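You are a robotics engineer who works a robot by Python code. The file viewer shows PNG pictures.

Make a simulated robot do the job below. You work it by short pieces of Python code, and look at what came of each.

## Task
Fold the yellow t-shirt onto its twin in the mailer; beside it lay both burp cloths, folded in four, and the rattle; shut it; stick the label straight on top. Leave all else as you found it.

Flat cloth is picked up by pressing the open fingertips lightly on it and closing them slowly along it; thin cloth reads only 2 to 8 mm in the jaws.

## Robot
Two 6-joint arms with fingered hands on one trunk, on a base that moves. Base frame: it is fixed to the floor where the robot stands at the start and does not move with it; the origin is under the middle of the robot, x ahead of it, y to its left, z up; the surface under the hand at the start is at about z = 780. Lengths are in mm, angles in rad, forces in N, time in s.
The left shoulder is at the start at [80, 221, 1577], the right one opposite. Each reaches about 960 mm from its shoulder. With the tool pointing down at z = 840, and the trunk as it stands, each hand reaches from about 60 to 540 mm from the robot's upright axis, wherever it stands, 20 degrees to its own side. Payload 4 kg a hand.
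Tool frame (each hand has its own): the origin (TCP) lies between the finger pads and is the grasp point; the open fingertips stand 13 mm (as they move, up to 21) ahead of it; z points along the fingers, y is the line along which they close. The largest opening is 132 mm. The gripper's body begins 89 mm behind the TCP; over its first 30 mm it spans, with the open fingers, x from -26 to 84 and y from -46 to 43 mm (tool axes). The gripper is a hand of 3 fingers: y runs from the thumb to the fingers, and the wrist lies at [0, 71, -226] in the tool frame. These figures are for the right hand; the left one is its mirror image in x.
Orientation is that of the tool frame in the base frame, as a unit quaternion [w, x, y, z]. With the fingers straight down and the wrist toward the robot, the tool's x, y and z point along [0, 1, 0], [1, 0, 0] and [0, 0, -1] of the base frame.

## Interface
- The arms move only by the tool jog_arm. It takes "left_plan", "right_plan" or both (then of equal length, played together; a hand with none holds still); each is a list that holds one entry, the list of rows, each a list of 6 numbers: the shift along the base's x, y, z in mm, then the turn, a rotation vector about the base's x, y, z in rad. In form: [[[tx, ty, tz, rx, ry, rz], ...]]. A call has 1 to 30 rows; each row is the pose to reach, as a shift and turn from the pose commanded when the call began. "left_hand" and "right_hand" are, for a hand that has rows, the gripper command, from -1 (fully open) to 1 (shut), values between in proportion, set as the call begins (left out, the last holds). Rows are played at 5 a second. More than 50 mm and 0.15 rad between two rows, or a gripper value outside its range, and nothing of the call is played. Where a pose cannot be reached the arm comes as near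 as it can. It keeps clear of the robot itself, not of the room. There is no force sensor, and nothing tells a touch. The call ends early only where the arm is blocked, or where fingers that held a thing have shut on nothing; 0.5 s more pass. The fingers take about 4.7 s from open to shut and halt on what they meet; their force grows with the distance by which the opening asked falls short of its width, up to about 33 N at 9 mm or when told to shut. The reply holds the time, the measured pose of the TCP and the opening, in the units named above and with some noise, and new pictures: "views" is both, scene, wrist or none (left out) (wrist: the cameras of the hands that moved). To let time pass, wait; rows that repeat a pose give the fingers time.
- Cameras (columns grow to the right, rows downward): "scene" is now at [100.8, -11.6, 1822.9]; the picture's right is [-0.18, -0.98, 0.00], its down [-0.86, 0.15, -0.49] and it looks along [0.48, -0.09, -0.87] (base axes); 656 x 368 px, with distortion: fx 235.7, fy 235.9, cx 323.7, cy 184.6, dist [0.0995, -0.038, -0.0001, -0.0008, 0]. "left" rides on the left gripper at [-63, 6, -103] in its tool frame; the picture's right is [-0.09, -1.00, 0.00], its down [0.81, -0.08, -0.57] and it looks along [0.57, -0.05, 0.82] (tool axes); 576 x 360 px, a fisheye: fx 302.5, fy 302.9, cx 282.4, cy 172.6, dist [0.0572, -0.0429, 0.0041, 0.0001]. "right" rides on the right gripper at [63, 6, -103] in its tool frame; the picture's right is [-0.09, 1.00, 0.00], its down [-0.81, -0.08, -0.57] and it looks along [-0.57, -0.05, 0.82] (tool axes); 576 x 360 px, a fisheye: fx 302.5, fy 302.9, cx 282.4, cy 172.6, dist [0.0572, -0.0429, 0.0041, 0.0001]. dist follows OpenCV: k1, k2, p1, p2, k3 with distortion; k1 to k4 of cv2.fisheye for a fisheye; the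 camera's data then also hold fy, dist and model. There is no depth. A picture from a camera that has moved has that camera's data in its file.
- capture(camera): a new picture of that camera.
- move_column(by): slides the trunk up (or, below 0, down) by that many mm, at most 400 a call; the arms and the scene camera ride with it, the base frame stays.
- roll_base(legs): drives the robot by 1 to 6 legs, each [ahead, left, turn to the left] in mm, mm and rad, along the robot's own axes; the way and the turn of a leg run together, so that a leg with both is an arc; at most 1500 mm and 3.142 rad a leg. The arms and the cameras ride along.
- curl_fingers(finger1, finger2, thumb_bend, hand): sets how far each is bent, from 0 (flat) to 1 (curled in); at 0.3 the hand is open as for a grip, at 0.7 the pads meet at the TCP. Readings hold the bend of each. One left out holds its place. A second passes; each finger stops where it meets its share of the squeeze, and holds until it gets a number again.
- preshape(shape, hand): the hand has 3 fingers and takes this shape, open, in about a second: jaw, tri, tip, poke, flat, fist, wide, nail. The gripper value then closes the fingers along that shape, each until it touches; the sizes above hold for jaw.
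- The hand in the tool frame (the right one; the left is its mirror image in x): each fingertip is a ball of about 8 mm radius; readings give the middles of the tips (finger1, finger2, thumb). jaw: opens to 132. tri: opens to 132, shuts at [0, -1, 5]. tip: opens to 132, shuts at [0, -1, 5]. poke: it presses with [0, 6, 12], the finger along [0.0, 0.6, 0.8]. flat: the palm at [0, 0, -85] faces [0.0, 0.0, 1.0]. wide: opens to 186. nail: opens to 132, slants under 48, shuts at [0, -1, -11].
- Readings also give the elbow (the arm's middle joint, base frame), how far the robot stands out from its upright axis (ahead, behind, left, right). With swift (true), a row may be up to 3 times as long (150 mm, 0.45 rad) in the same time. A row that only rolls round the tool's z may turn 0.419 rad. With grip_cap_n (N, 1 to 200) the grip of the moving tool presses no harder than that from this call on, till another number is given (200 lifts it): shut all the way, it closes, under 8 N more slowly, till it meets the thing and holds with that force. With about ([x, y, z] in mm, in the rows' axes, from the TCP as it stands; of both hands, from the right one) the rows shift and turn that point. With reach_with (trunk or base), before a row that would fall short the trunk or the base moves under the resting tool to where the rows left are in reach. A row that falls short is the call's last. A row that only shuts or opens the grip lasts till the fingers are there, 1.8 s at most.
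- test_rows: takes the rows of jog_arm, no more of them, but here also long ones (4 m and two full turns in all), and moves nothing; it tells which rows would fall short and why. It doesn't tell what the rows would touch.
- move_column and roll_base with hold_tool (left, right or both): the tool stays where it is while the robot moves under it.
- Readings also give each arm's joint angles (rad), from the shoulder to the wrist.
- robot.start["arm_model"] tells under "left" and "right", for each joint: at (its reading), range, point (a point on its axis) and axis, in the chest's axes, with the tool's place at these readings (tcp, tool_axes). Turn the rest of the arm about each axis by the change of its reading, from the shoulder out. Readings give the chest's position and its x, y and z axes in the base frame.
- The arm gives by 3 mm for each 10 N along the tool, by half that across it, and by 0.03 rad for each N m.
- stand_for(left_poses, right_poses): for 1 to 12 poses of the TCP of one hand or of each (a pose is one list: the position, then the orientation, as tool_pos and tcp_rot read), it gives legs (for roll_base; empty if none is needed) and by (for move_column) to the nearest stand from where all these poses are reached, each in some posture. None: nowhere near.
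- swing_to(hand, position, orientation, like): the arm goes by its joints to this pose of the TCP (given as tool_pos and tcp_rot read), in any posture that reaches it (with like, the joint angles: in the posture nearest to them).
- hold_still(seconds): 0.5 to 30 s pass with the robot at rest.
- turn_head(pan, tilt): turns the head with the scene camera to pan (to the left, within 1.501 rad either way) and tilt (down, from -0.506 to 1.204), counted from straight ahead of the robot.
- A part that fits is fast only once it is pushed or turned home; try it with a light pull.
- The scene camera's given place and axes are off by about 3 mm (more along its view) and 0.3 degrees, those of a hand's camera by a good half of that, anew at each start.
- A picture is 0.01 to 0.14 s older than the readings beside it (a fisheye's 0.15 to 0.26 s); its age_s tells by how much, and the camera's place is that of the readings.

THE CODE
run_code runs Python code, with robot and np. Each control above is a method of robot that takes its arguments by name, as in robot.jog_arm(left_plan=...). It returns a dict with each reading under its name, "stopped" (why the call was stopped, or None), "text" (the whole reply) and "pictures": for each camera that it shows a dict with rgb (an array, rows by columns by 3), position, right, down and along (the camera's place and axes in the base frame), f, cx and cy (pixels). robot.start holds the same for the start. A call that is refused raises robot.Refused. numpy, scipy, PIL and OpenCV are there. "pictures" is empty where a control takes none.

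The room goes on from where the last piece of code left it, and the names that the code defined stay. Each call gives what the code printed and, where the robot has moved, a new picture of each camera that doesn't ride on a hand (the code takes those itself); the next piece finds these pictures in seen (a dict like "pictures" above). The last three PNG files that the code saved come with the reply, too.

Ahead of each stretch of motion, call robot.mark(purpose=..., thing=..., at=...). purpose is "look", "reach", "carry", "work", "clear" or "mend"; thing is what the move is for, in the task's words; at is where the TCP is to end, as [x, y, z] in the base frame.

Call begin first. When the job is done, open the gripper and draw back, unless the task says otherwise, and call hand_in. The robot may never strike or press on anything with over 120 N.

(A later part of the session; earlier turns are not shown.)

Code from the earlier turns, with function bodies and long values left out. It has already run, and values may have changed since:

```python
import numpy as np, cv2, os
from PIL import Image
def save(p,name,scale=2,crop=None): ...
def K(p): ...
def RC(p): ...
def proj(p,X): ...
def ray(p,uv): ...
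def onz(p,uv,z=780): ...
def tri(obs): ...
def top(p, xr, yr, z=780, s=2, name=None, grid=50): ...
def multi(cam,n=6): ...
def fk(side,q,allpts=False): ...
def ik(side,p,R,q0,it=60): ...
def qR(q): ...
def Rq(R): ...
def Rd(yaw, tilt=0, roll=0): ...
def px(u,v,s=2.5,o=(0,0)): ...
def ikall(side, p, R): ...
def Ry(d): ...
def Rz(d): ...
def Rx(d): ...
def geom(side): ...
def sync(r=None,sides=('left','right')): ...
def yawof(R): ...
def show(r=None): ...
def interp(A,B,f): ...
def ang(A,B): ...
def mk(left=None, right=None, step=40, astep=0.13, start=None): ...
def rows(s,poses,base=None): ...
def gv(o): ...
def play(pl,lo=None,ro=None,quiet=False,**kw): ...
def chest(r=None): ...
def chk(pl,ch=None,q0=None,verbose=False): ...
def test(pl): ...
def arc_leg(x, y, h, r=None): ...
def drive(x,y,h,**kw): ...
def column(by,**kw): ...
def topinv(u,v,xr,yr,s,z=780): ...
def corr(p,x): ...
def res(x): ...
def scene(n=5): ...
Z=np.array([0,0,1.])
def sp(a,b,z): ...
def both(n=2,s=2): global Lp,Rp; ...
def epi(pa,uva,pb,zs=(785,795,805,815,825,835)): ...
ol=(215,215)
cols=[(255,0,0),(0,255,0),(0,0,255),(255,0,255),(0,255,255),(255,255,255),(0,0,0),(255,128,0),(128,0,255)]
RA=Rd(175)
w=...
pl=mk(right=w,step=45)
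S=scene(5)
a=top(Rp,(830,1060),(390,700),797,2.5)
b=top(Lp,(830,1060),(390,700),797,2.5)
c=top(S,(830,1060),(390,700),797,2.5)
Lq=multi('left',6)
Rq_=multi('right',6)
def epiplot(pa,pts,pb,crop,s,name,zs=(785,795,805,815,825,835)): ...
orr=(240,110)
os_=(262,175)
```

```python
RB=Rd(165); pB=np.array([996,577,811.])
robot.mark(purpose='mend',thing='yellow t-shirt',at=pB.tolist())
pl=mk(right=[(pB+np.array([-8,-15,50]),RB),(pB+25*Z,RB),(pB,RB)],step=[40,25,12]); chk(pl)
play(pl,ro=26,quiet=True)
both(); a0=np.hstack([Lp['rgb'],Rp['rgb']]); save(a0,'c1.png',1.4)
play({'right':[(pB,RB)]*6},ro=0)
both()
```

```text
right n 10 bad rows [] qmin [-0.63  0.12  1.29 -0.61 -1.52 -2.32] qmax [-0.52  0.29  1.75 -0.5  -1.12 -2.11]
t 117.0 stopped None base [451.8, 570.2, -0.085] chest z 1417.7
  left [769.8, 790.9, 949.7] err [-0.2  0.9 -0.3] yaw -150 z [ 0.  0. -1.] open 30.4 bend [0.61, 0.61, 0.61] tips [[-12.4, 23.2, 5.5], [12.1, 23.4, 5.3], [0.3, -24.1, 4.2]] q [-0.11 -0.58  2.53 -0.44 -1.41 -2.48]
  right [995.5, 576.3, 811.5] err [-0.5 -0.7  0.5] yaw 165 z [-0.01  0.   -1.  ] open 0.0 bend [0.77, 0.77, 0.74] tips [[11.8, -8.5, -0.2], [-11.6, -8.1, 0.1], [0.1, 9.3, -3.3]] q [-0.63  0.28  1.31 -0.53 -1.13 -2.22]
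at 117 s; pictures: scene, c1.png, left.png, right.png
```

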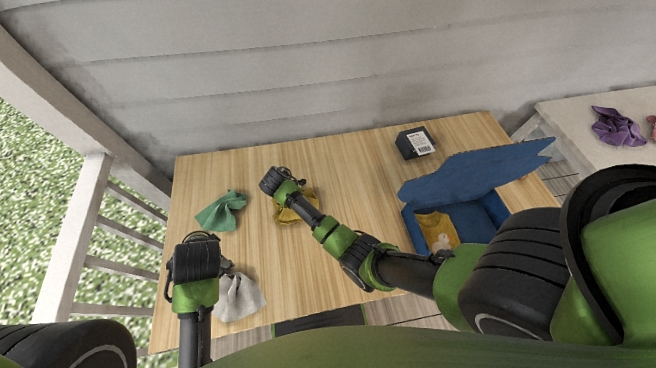

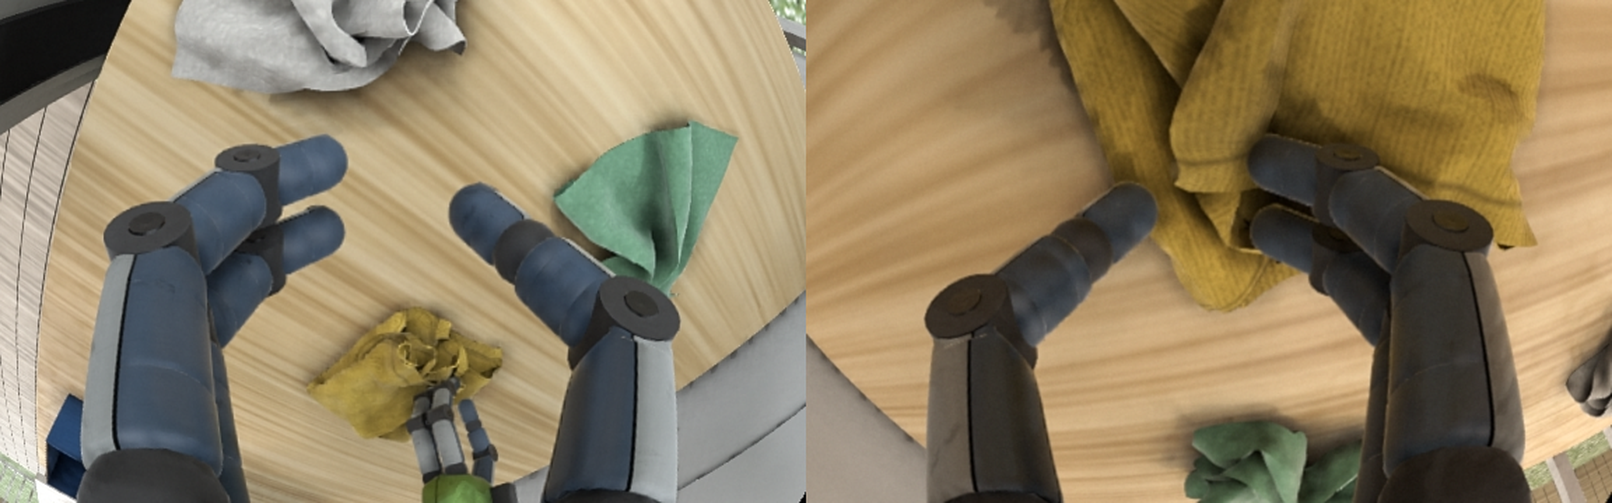

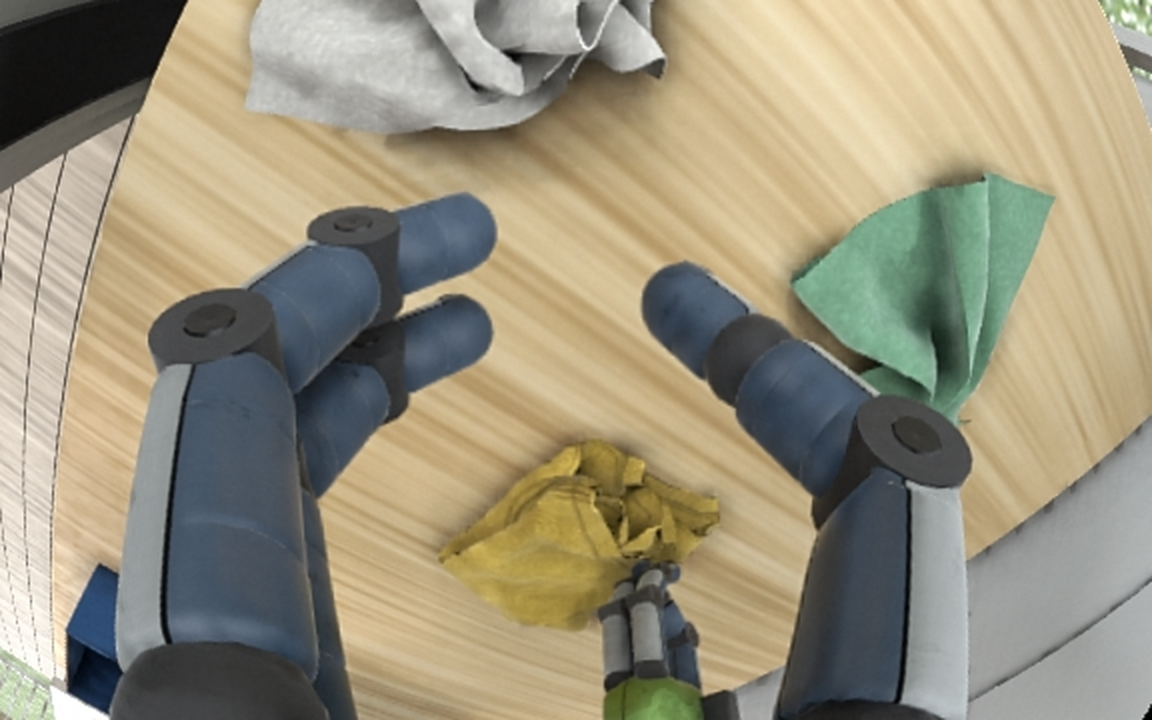

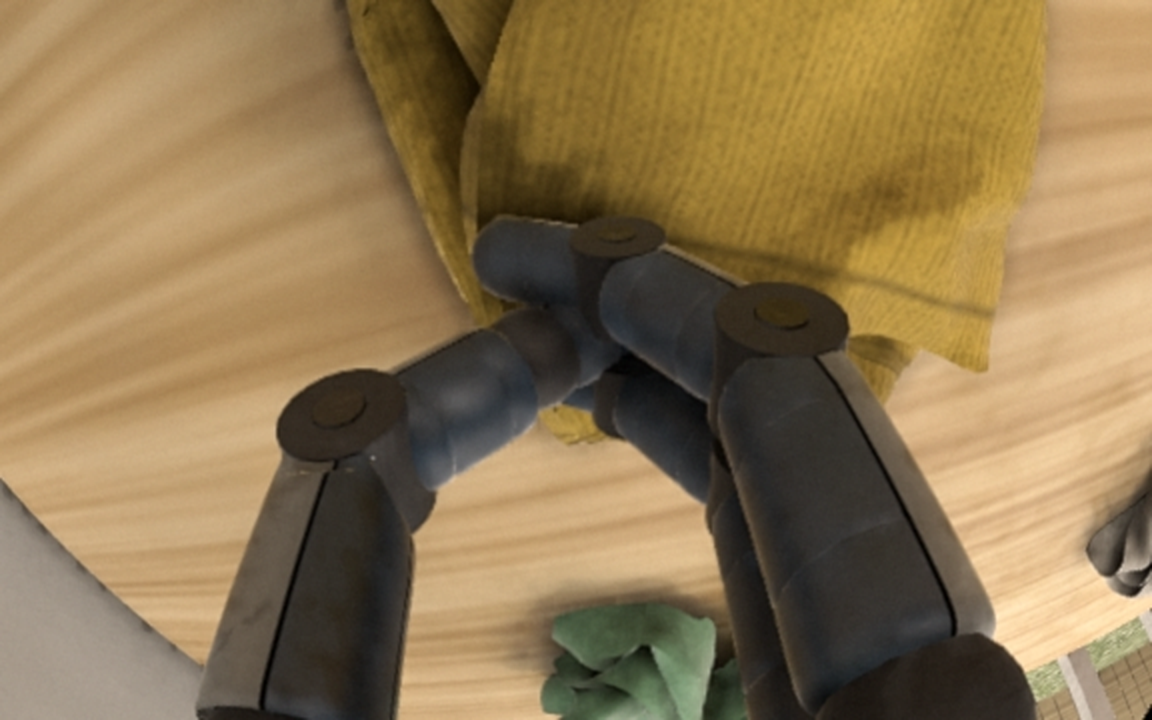

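```python
play(mk(right=[((1000,590,820),RB),((1006,608,814),RB)],step=10))
both()
```

```text
t 118.3 stopped None base [451.8, 570.2, -0.085] chest z 1417.7
  left [770.0, 791.1, 949.6] err [ 0.   1.1 -0.4] yaw -150 z [ 0.  0. -1.] open 30.4 bend [0.61, 0.61, 0.61] tips [[-12.4, 23.2, 5.5], [12.1, 23.4, 5.3], [0.3, -24.1, 4.2]] q [-0.11 -0.58  2.53 -0.44 -1.41 -2.48]
  right [1005.8, 607.7, 814.0] err [-0.2 -0.3  0. ] yaw 165 z [-0.01  0.   -1.  ] open 0.0 bend [0.76, 0.75, 0.73] tips [[12.4, -5.9, 1.4], [-11.4, -4.2, 1.7], [-0.5, 5.5, -0.3]] q [-0.67  0.36  1.21 -0.56 -1.13 -2.16]
at 119 s; pictures: scene, left.png, right.png
```

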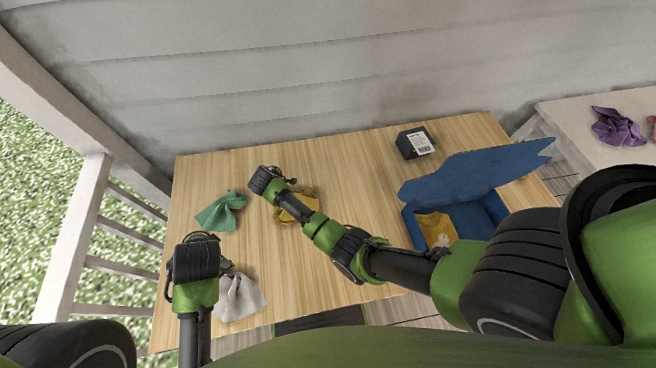

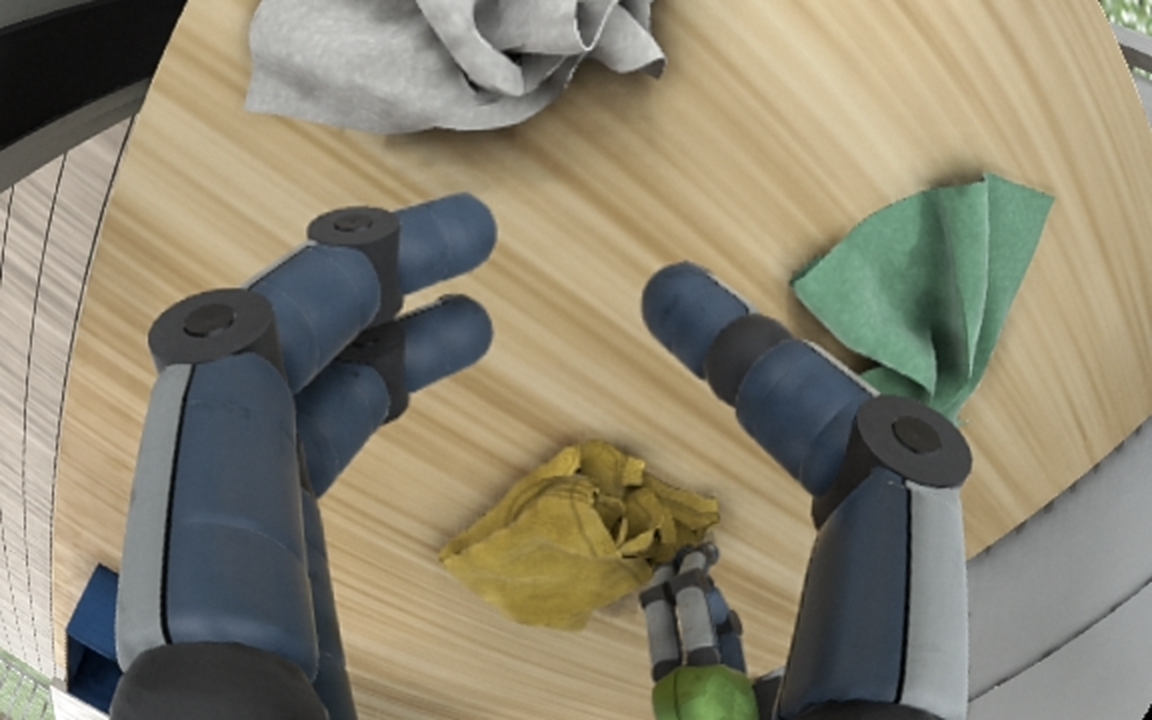

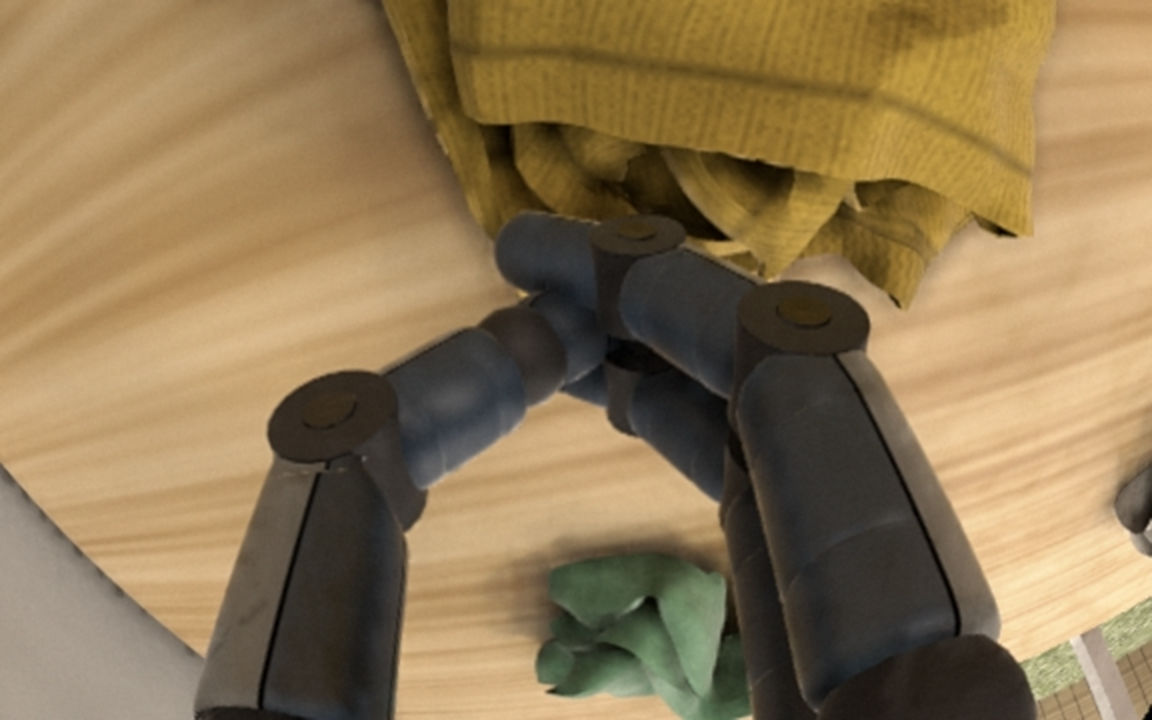

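```python
RH=Rx(6)@Rd(88); pR=np.array([945,476,795.])
robot.mark(purpose='reach',thing='yellow t-shirt',at=pR.tolist())
pl=mk(right=[((1003,603,850),Rd(160)),((965,510,868),Rd(115)),(pR+55*Z,RH)],step=40); chk(pl)
play(pl,ro=48)
both()
a=top(Rp,(830,1060),(390,700),797,3);b=top(Lp,(830,1060),(390,700),797,3)
Image.fromarray(np.hstack([a,b])).save('top.png')
```

```text
right n 12 bad rows [] qmin [-0.67  0.25  1.31 -0.71 -1.94 -2.15] qmax [-0.47  0.36  1.49 -0.57 -1.26 -1.31]
t 121.9 stopped None base [451.8, 570.2, -0.085] chest z 1417.7
  left [769.8, 790.6, 949.8] err [-0.2  0.6 -0.2] yaw -150 z [ 0.  0. -1.] open 30.4 bend [0.61, 0.61, 0.61] tips [[-12.4, 23.2, 5.5], [12.1, 23.4, 5.3], [0.3, -24.1, 4.2]] q [-0.11 -0.58  2.53 -0.44 -1.41 -2.48]
  right [945.2, 475.1, 850.2] err [ 0.2 -0.9  0.2] yaw 88 z [ 0.    0.1  -0.99] open 47.1 bend [0.56, 0.55, 0.56] tips [[12.2, 32.8, 4.9], [-11.7, 32.1, 5.6], [0.0, -33.1, 3.7]] q [-0.48  0.24  1.5  -0.58 -1.95 -1.31]
at 122 s; pictures: scene, left.png, right.png, top.png
```

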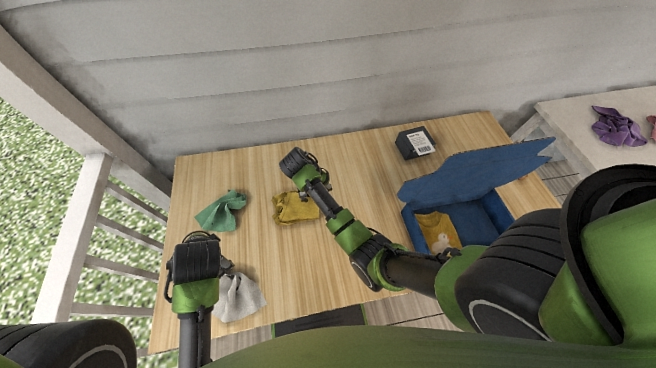

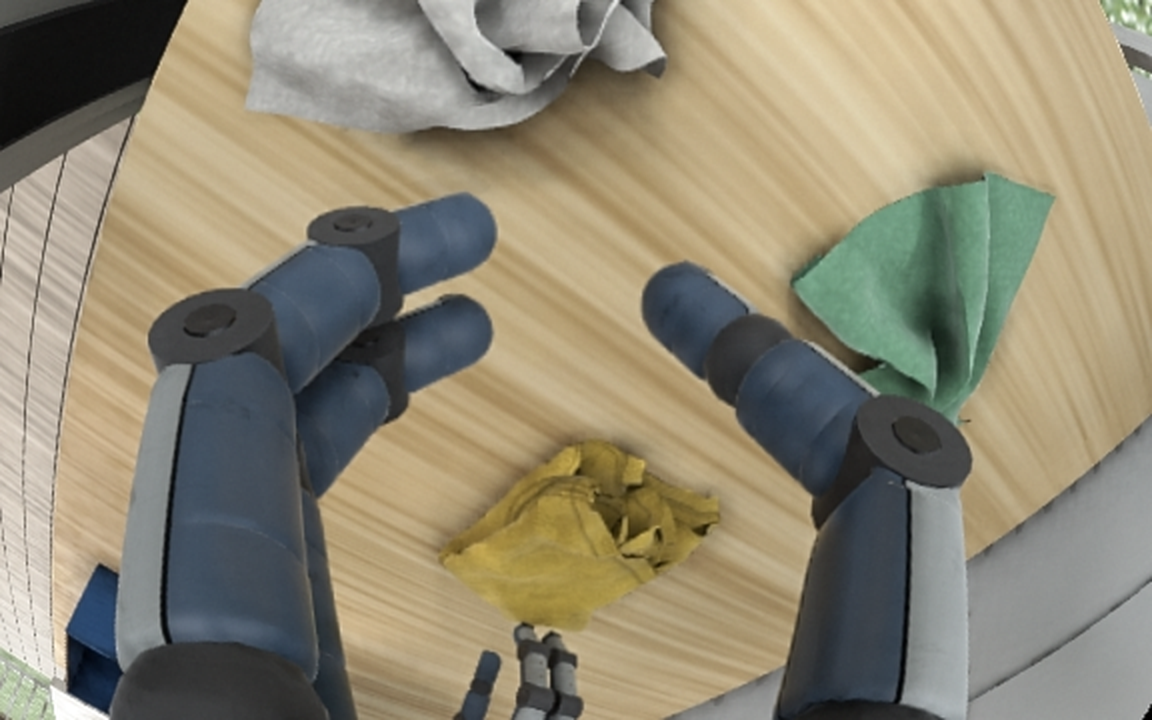

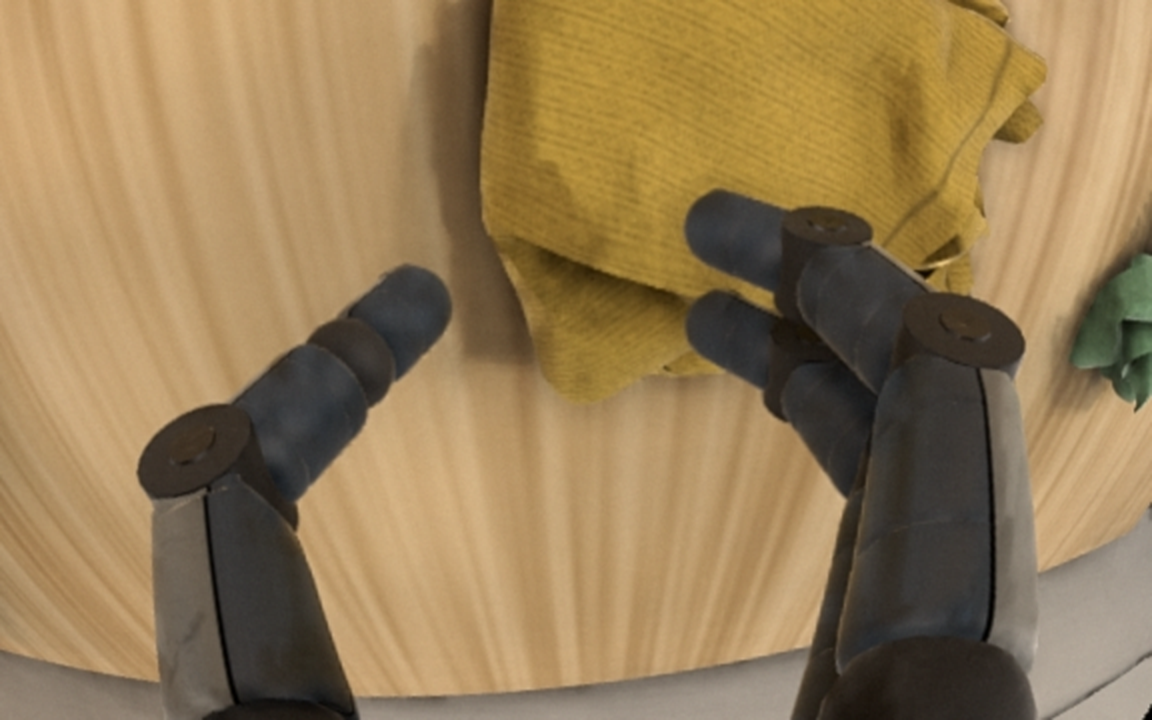

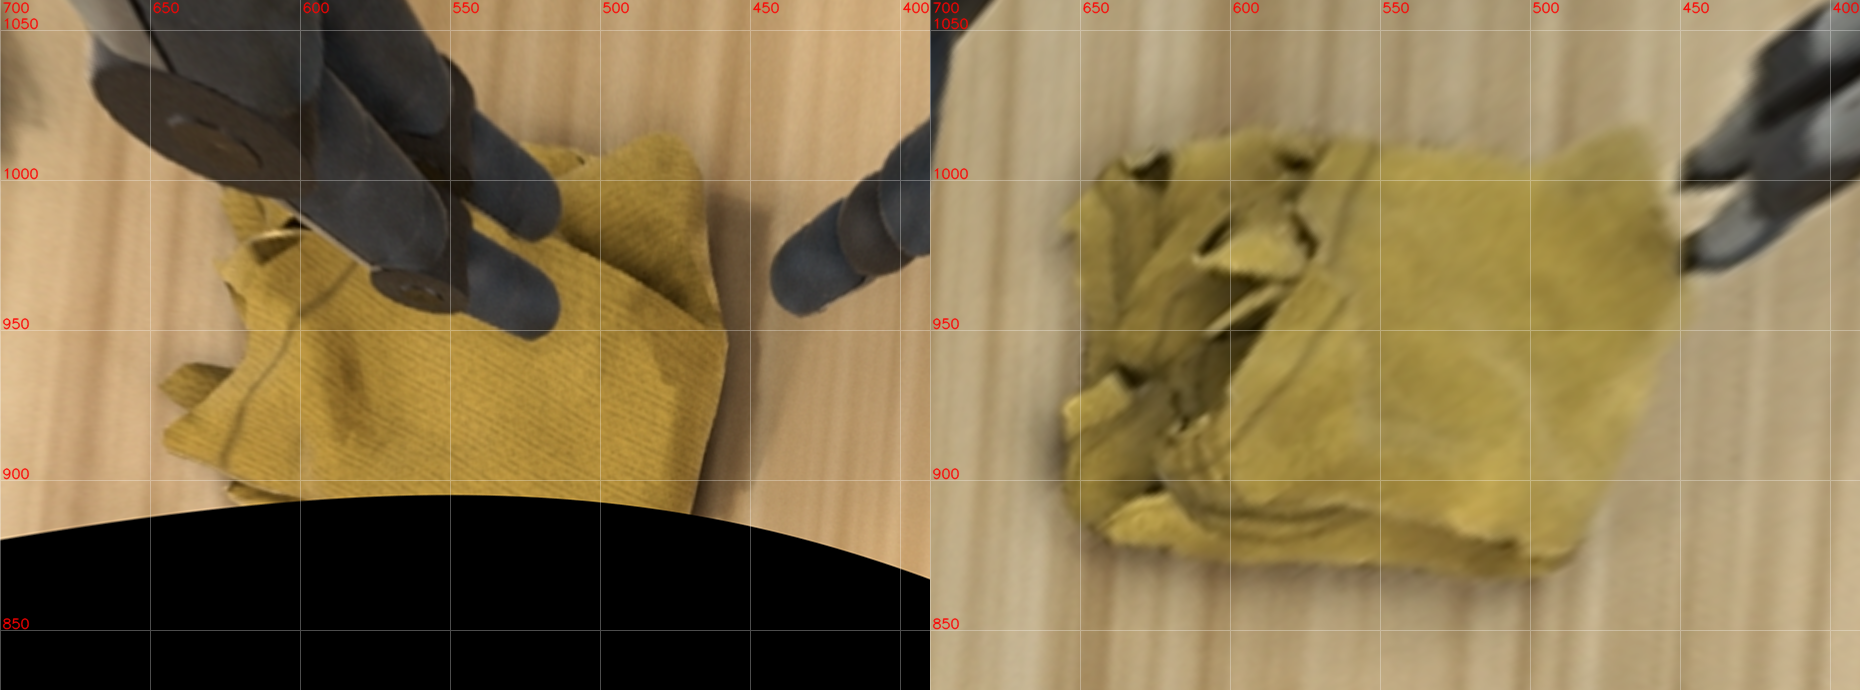

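```python
RB=Rd(97); pB=np.array([994,578,806.])
robot.mark(purpose='mend',thing='yellow t-shirt',at=pB.tolist())
pl=mk(right=[(pB+np.array([-6,-12,42]),RB),(pB+20*Z,RB),(pB,RB)],step=[40,25,10]); chk(pl)
play(pl,ro=36,quiet=True)
both(); a0=np.hstack([Lp['rgb'],Rp['rgb']]); save(a0,'c1.png',1.4)
play({'right':[(pB,RB)]*7},ro=0)
both()
```

```text
right n 7 bad rows [] qmin [-0.65  0.32  0.86 -0.65 -1.92 -1.29] qmax [-0.53  0.56  1.38 -0.6  -1.73 -1.13]
t 127.3 stopped None base [451.8, 570.2, -0.085] chest z 1417.7
  left [769.9, 791.1, 949.7] err [-0.1  1.1 -0.3] yaw -150 z [ 0.  0. -1.] open 30.4 bend [0.61, 0.61, 0.61] tips [[-12.4, 23.2, 5.5], [12.1, 23.4, 5.3], [0.3, -24.1, 4.2]] q [-0.11 -0.58  2.53 -0.44 -1.41 -2.48]
  right [993.7, 577.7, 806.2] err [-0.3 -0.3  0.2] yaw 97 z [-0.  0. -1.] open 0.0 bend [0.71, 0.73, 0.7] tips [[11.8, 5.8, 5.7], [-11.7, 1.0, 4.6], [0.1, -4.8, 2.7]] q [-0.66  0.54  0.9  -0.63 -1.74 -1.14]
at 127 s; pictures: scene, c1.png, left.png, right.png
```

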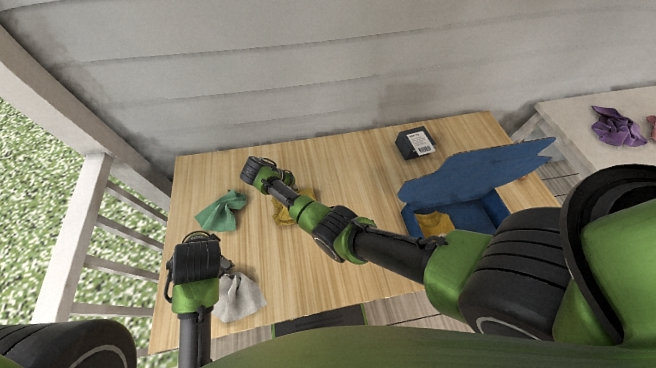

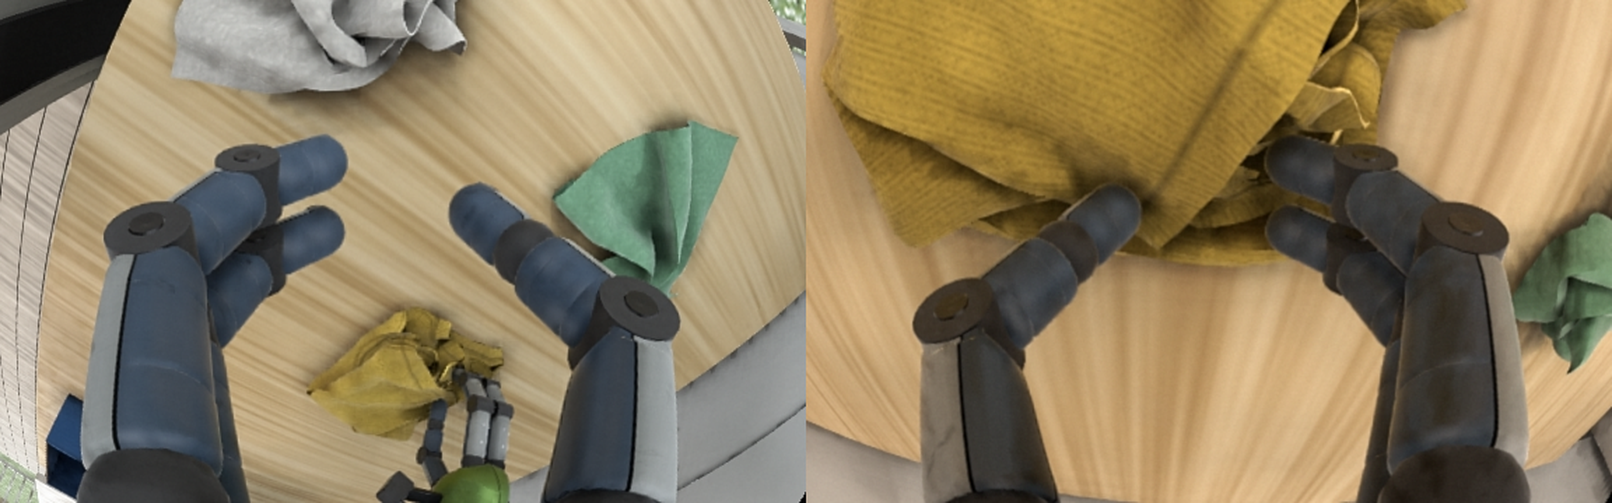

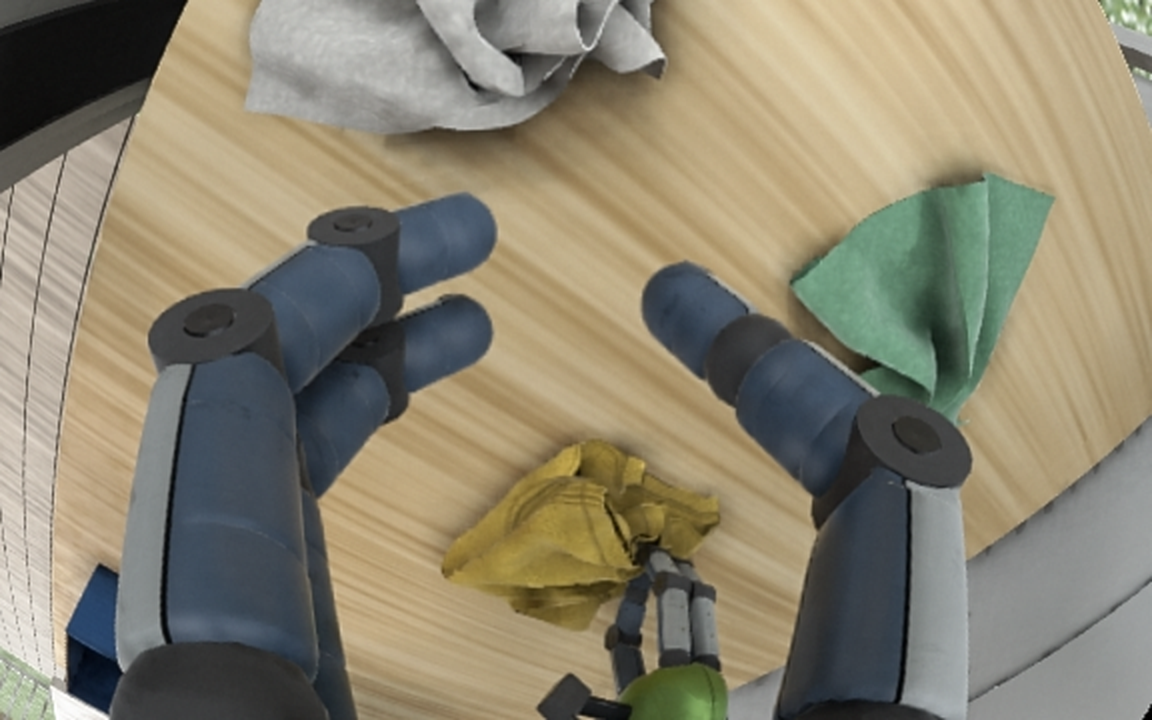

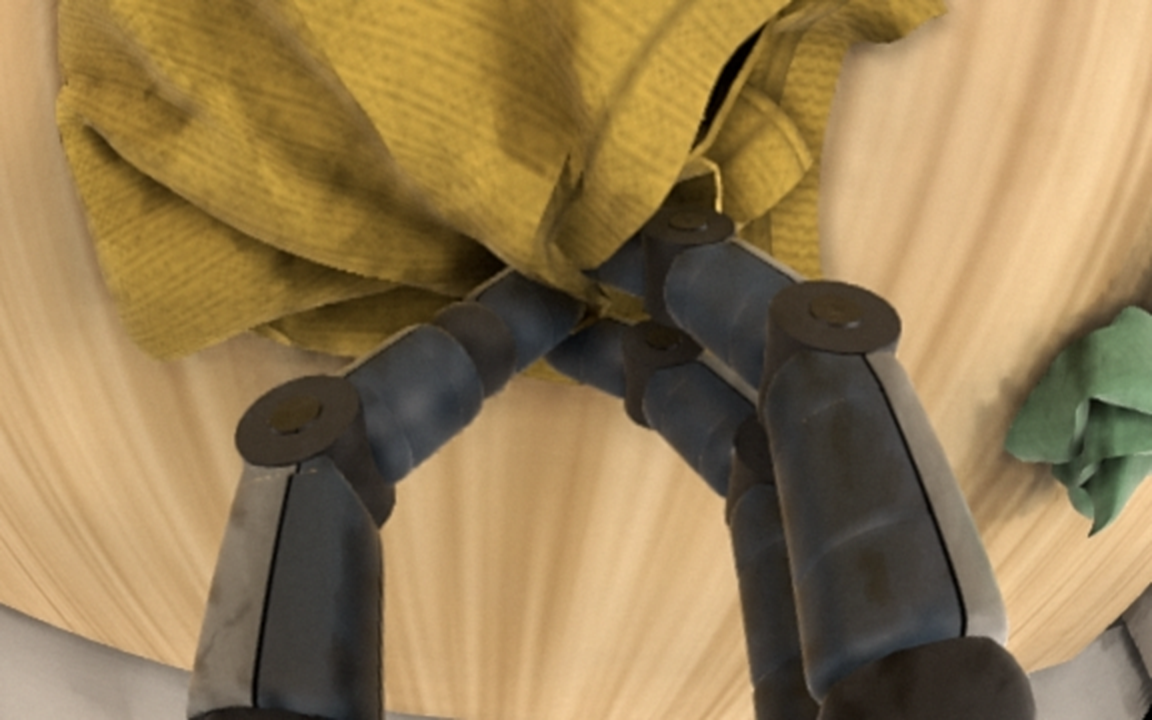

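```python
robot.mark(purpose='mend',thing='yellow t-shirt',at=[968,600,810])
play(mk(right=[((986,584,818),Rd(101)),((974,594,818),Rd(107)),((968,600,811),Rd(110))],step=8))
both()
S=scene(4); save(S,'c1.png',14,(250,165,345,240))
```

```text
t 129.1 stopped None base [451.8, 570.2, -0.085] chest z 1417.7
  left [769.9, 791.1, 949.7] err [-0.1  1.1 -0.3] yaw -150 z [ 0.  0. -1.] open 30.4 bend [0.61, 0.61, 0.61] tips [[-12.4, 23.2, 5.5], [12.1, 23.4, 5.3], [0.3, -24.1, 4.2]] q [-0.11 -0.58  2.53 -0.44 -1.41 -2.48]
  right [967.8, 599.7, 811.2] err [-0.2 -0.3  0.2] yaw 110 z [-0.    0.01 -1.  ] open 0.0 bend [0.71, 0.73, 0.7] tips [[12.4, 5.0, 5.7], [-11.7, 1.0, 4.6], [0.1, -4.8, 2.7]] q [-0.72  0.45  1.06 -0.66 -1.71 -1.31]
at 130 s; pictures: scene, left.png, right.png, c1.png
```

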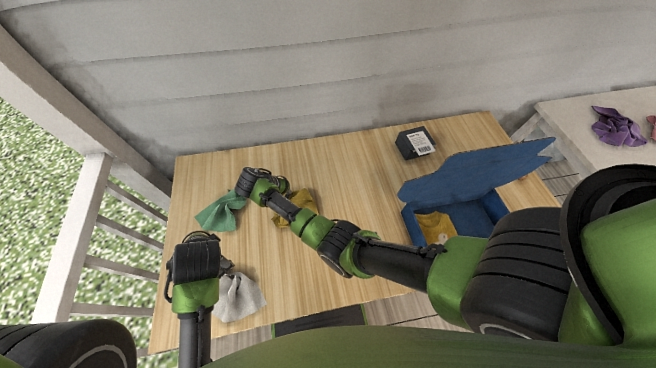

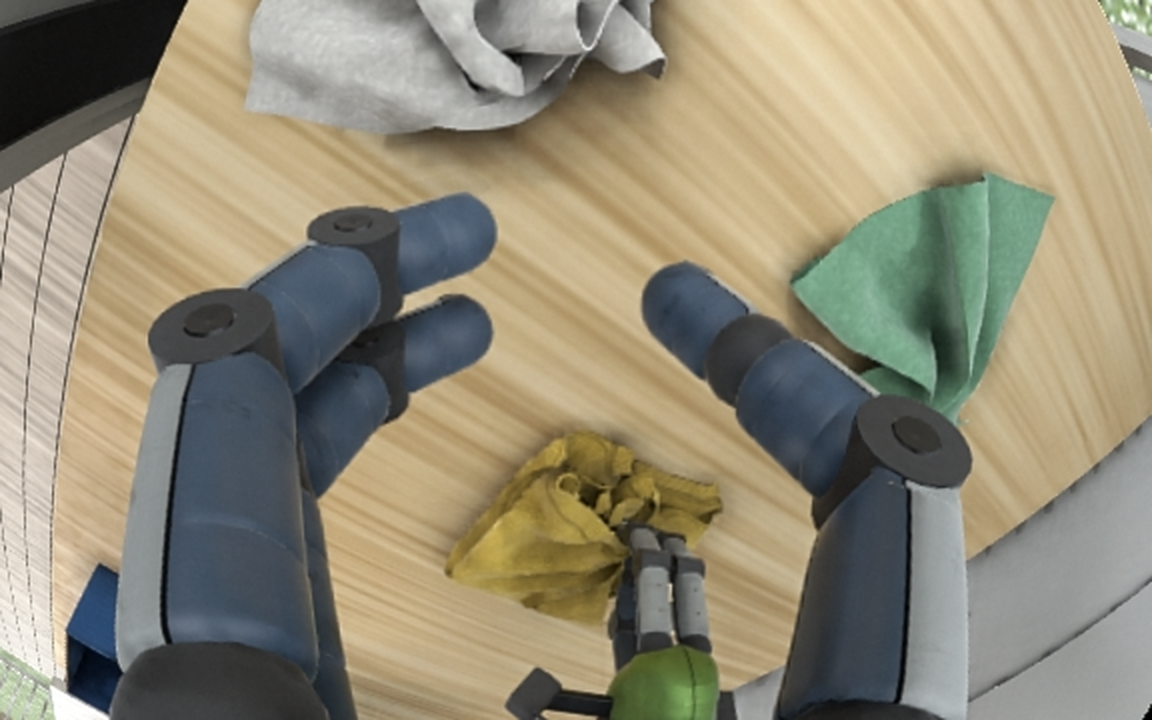

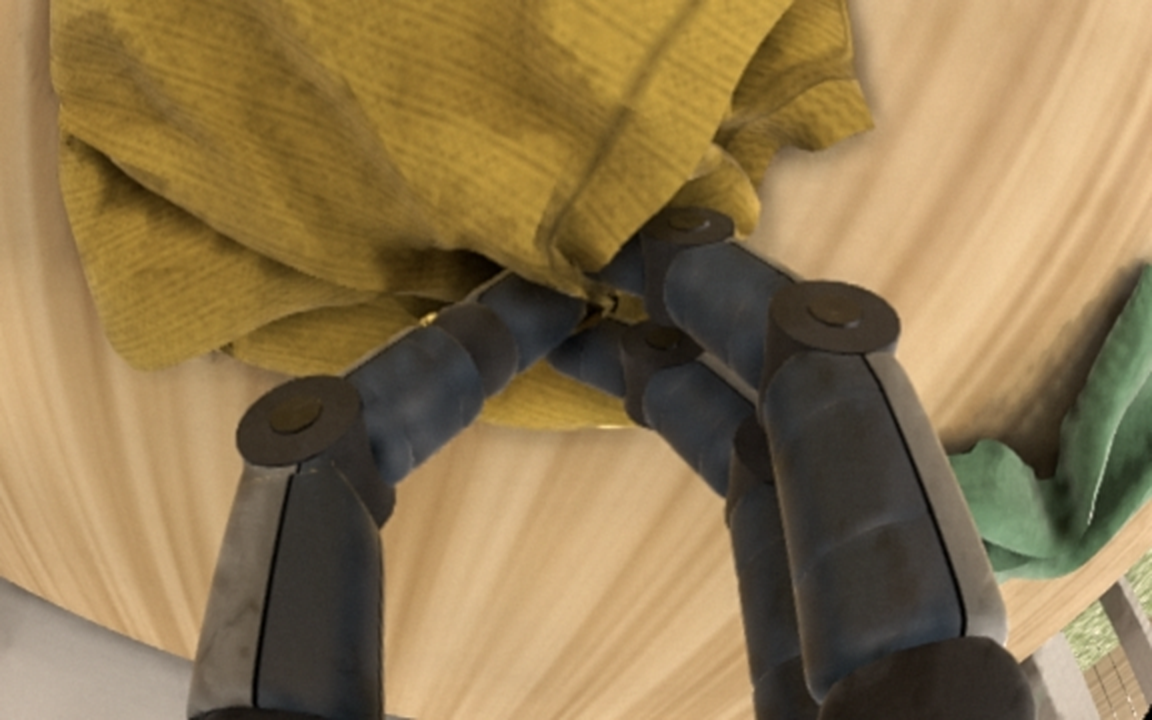

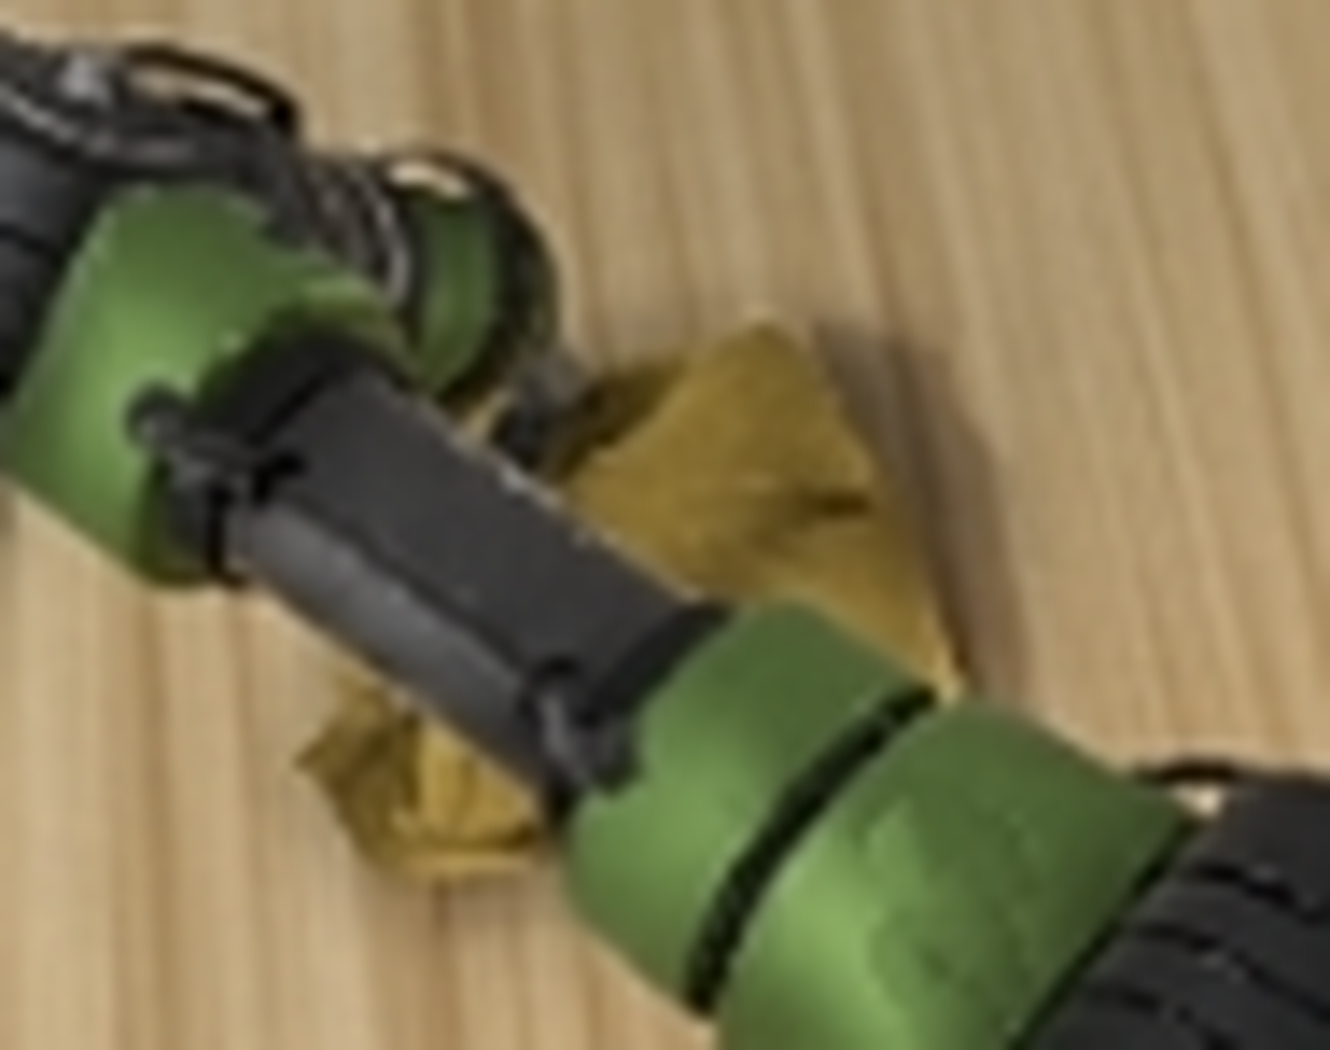

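```python
Lq=multi('left',8);Rq_=multi('right',6)
def enh(p,name,s,crop,g=1.0):
    im=Image.fromarray(p['rgb']).crop(crop); im=im.resize((int(im.width*s),int(im.height*s)),Image.LANCZOS)
    lab=cv2.cvtColor(np.array(im),cv2.COLOR_RGB2LAB); lab[...,0]=cv2.createCLAHE(2.5*g,(4,4)).apply(lab[...,0])
    Image.fromarray(cv2.cvtColor(lab,cv2.COLOR_LAB2RGB)).save(name)
enh(Lq,'left.png',11,(215,208,370,320)); enh(Rq_,'right.png',3.5,(10,0,450,230))
_=top(Rq_,(850,1040),(440,670),800,5,'top.png',25)
```

```text
at 130 s; pictures: left.png, right.png, top.png
```

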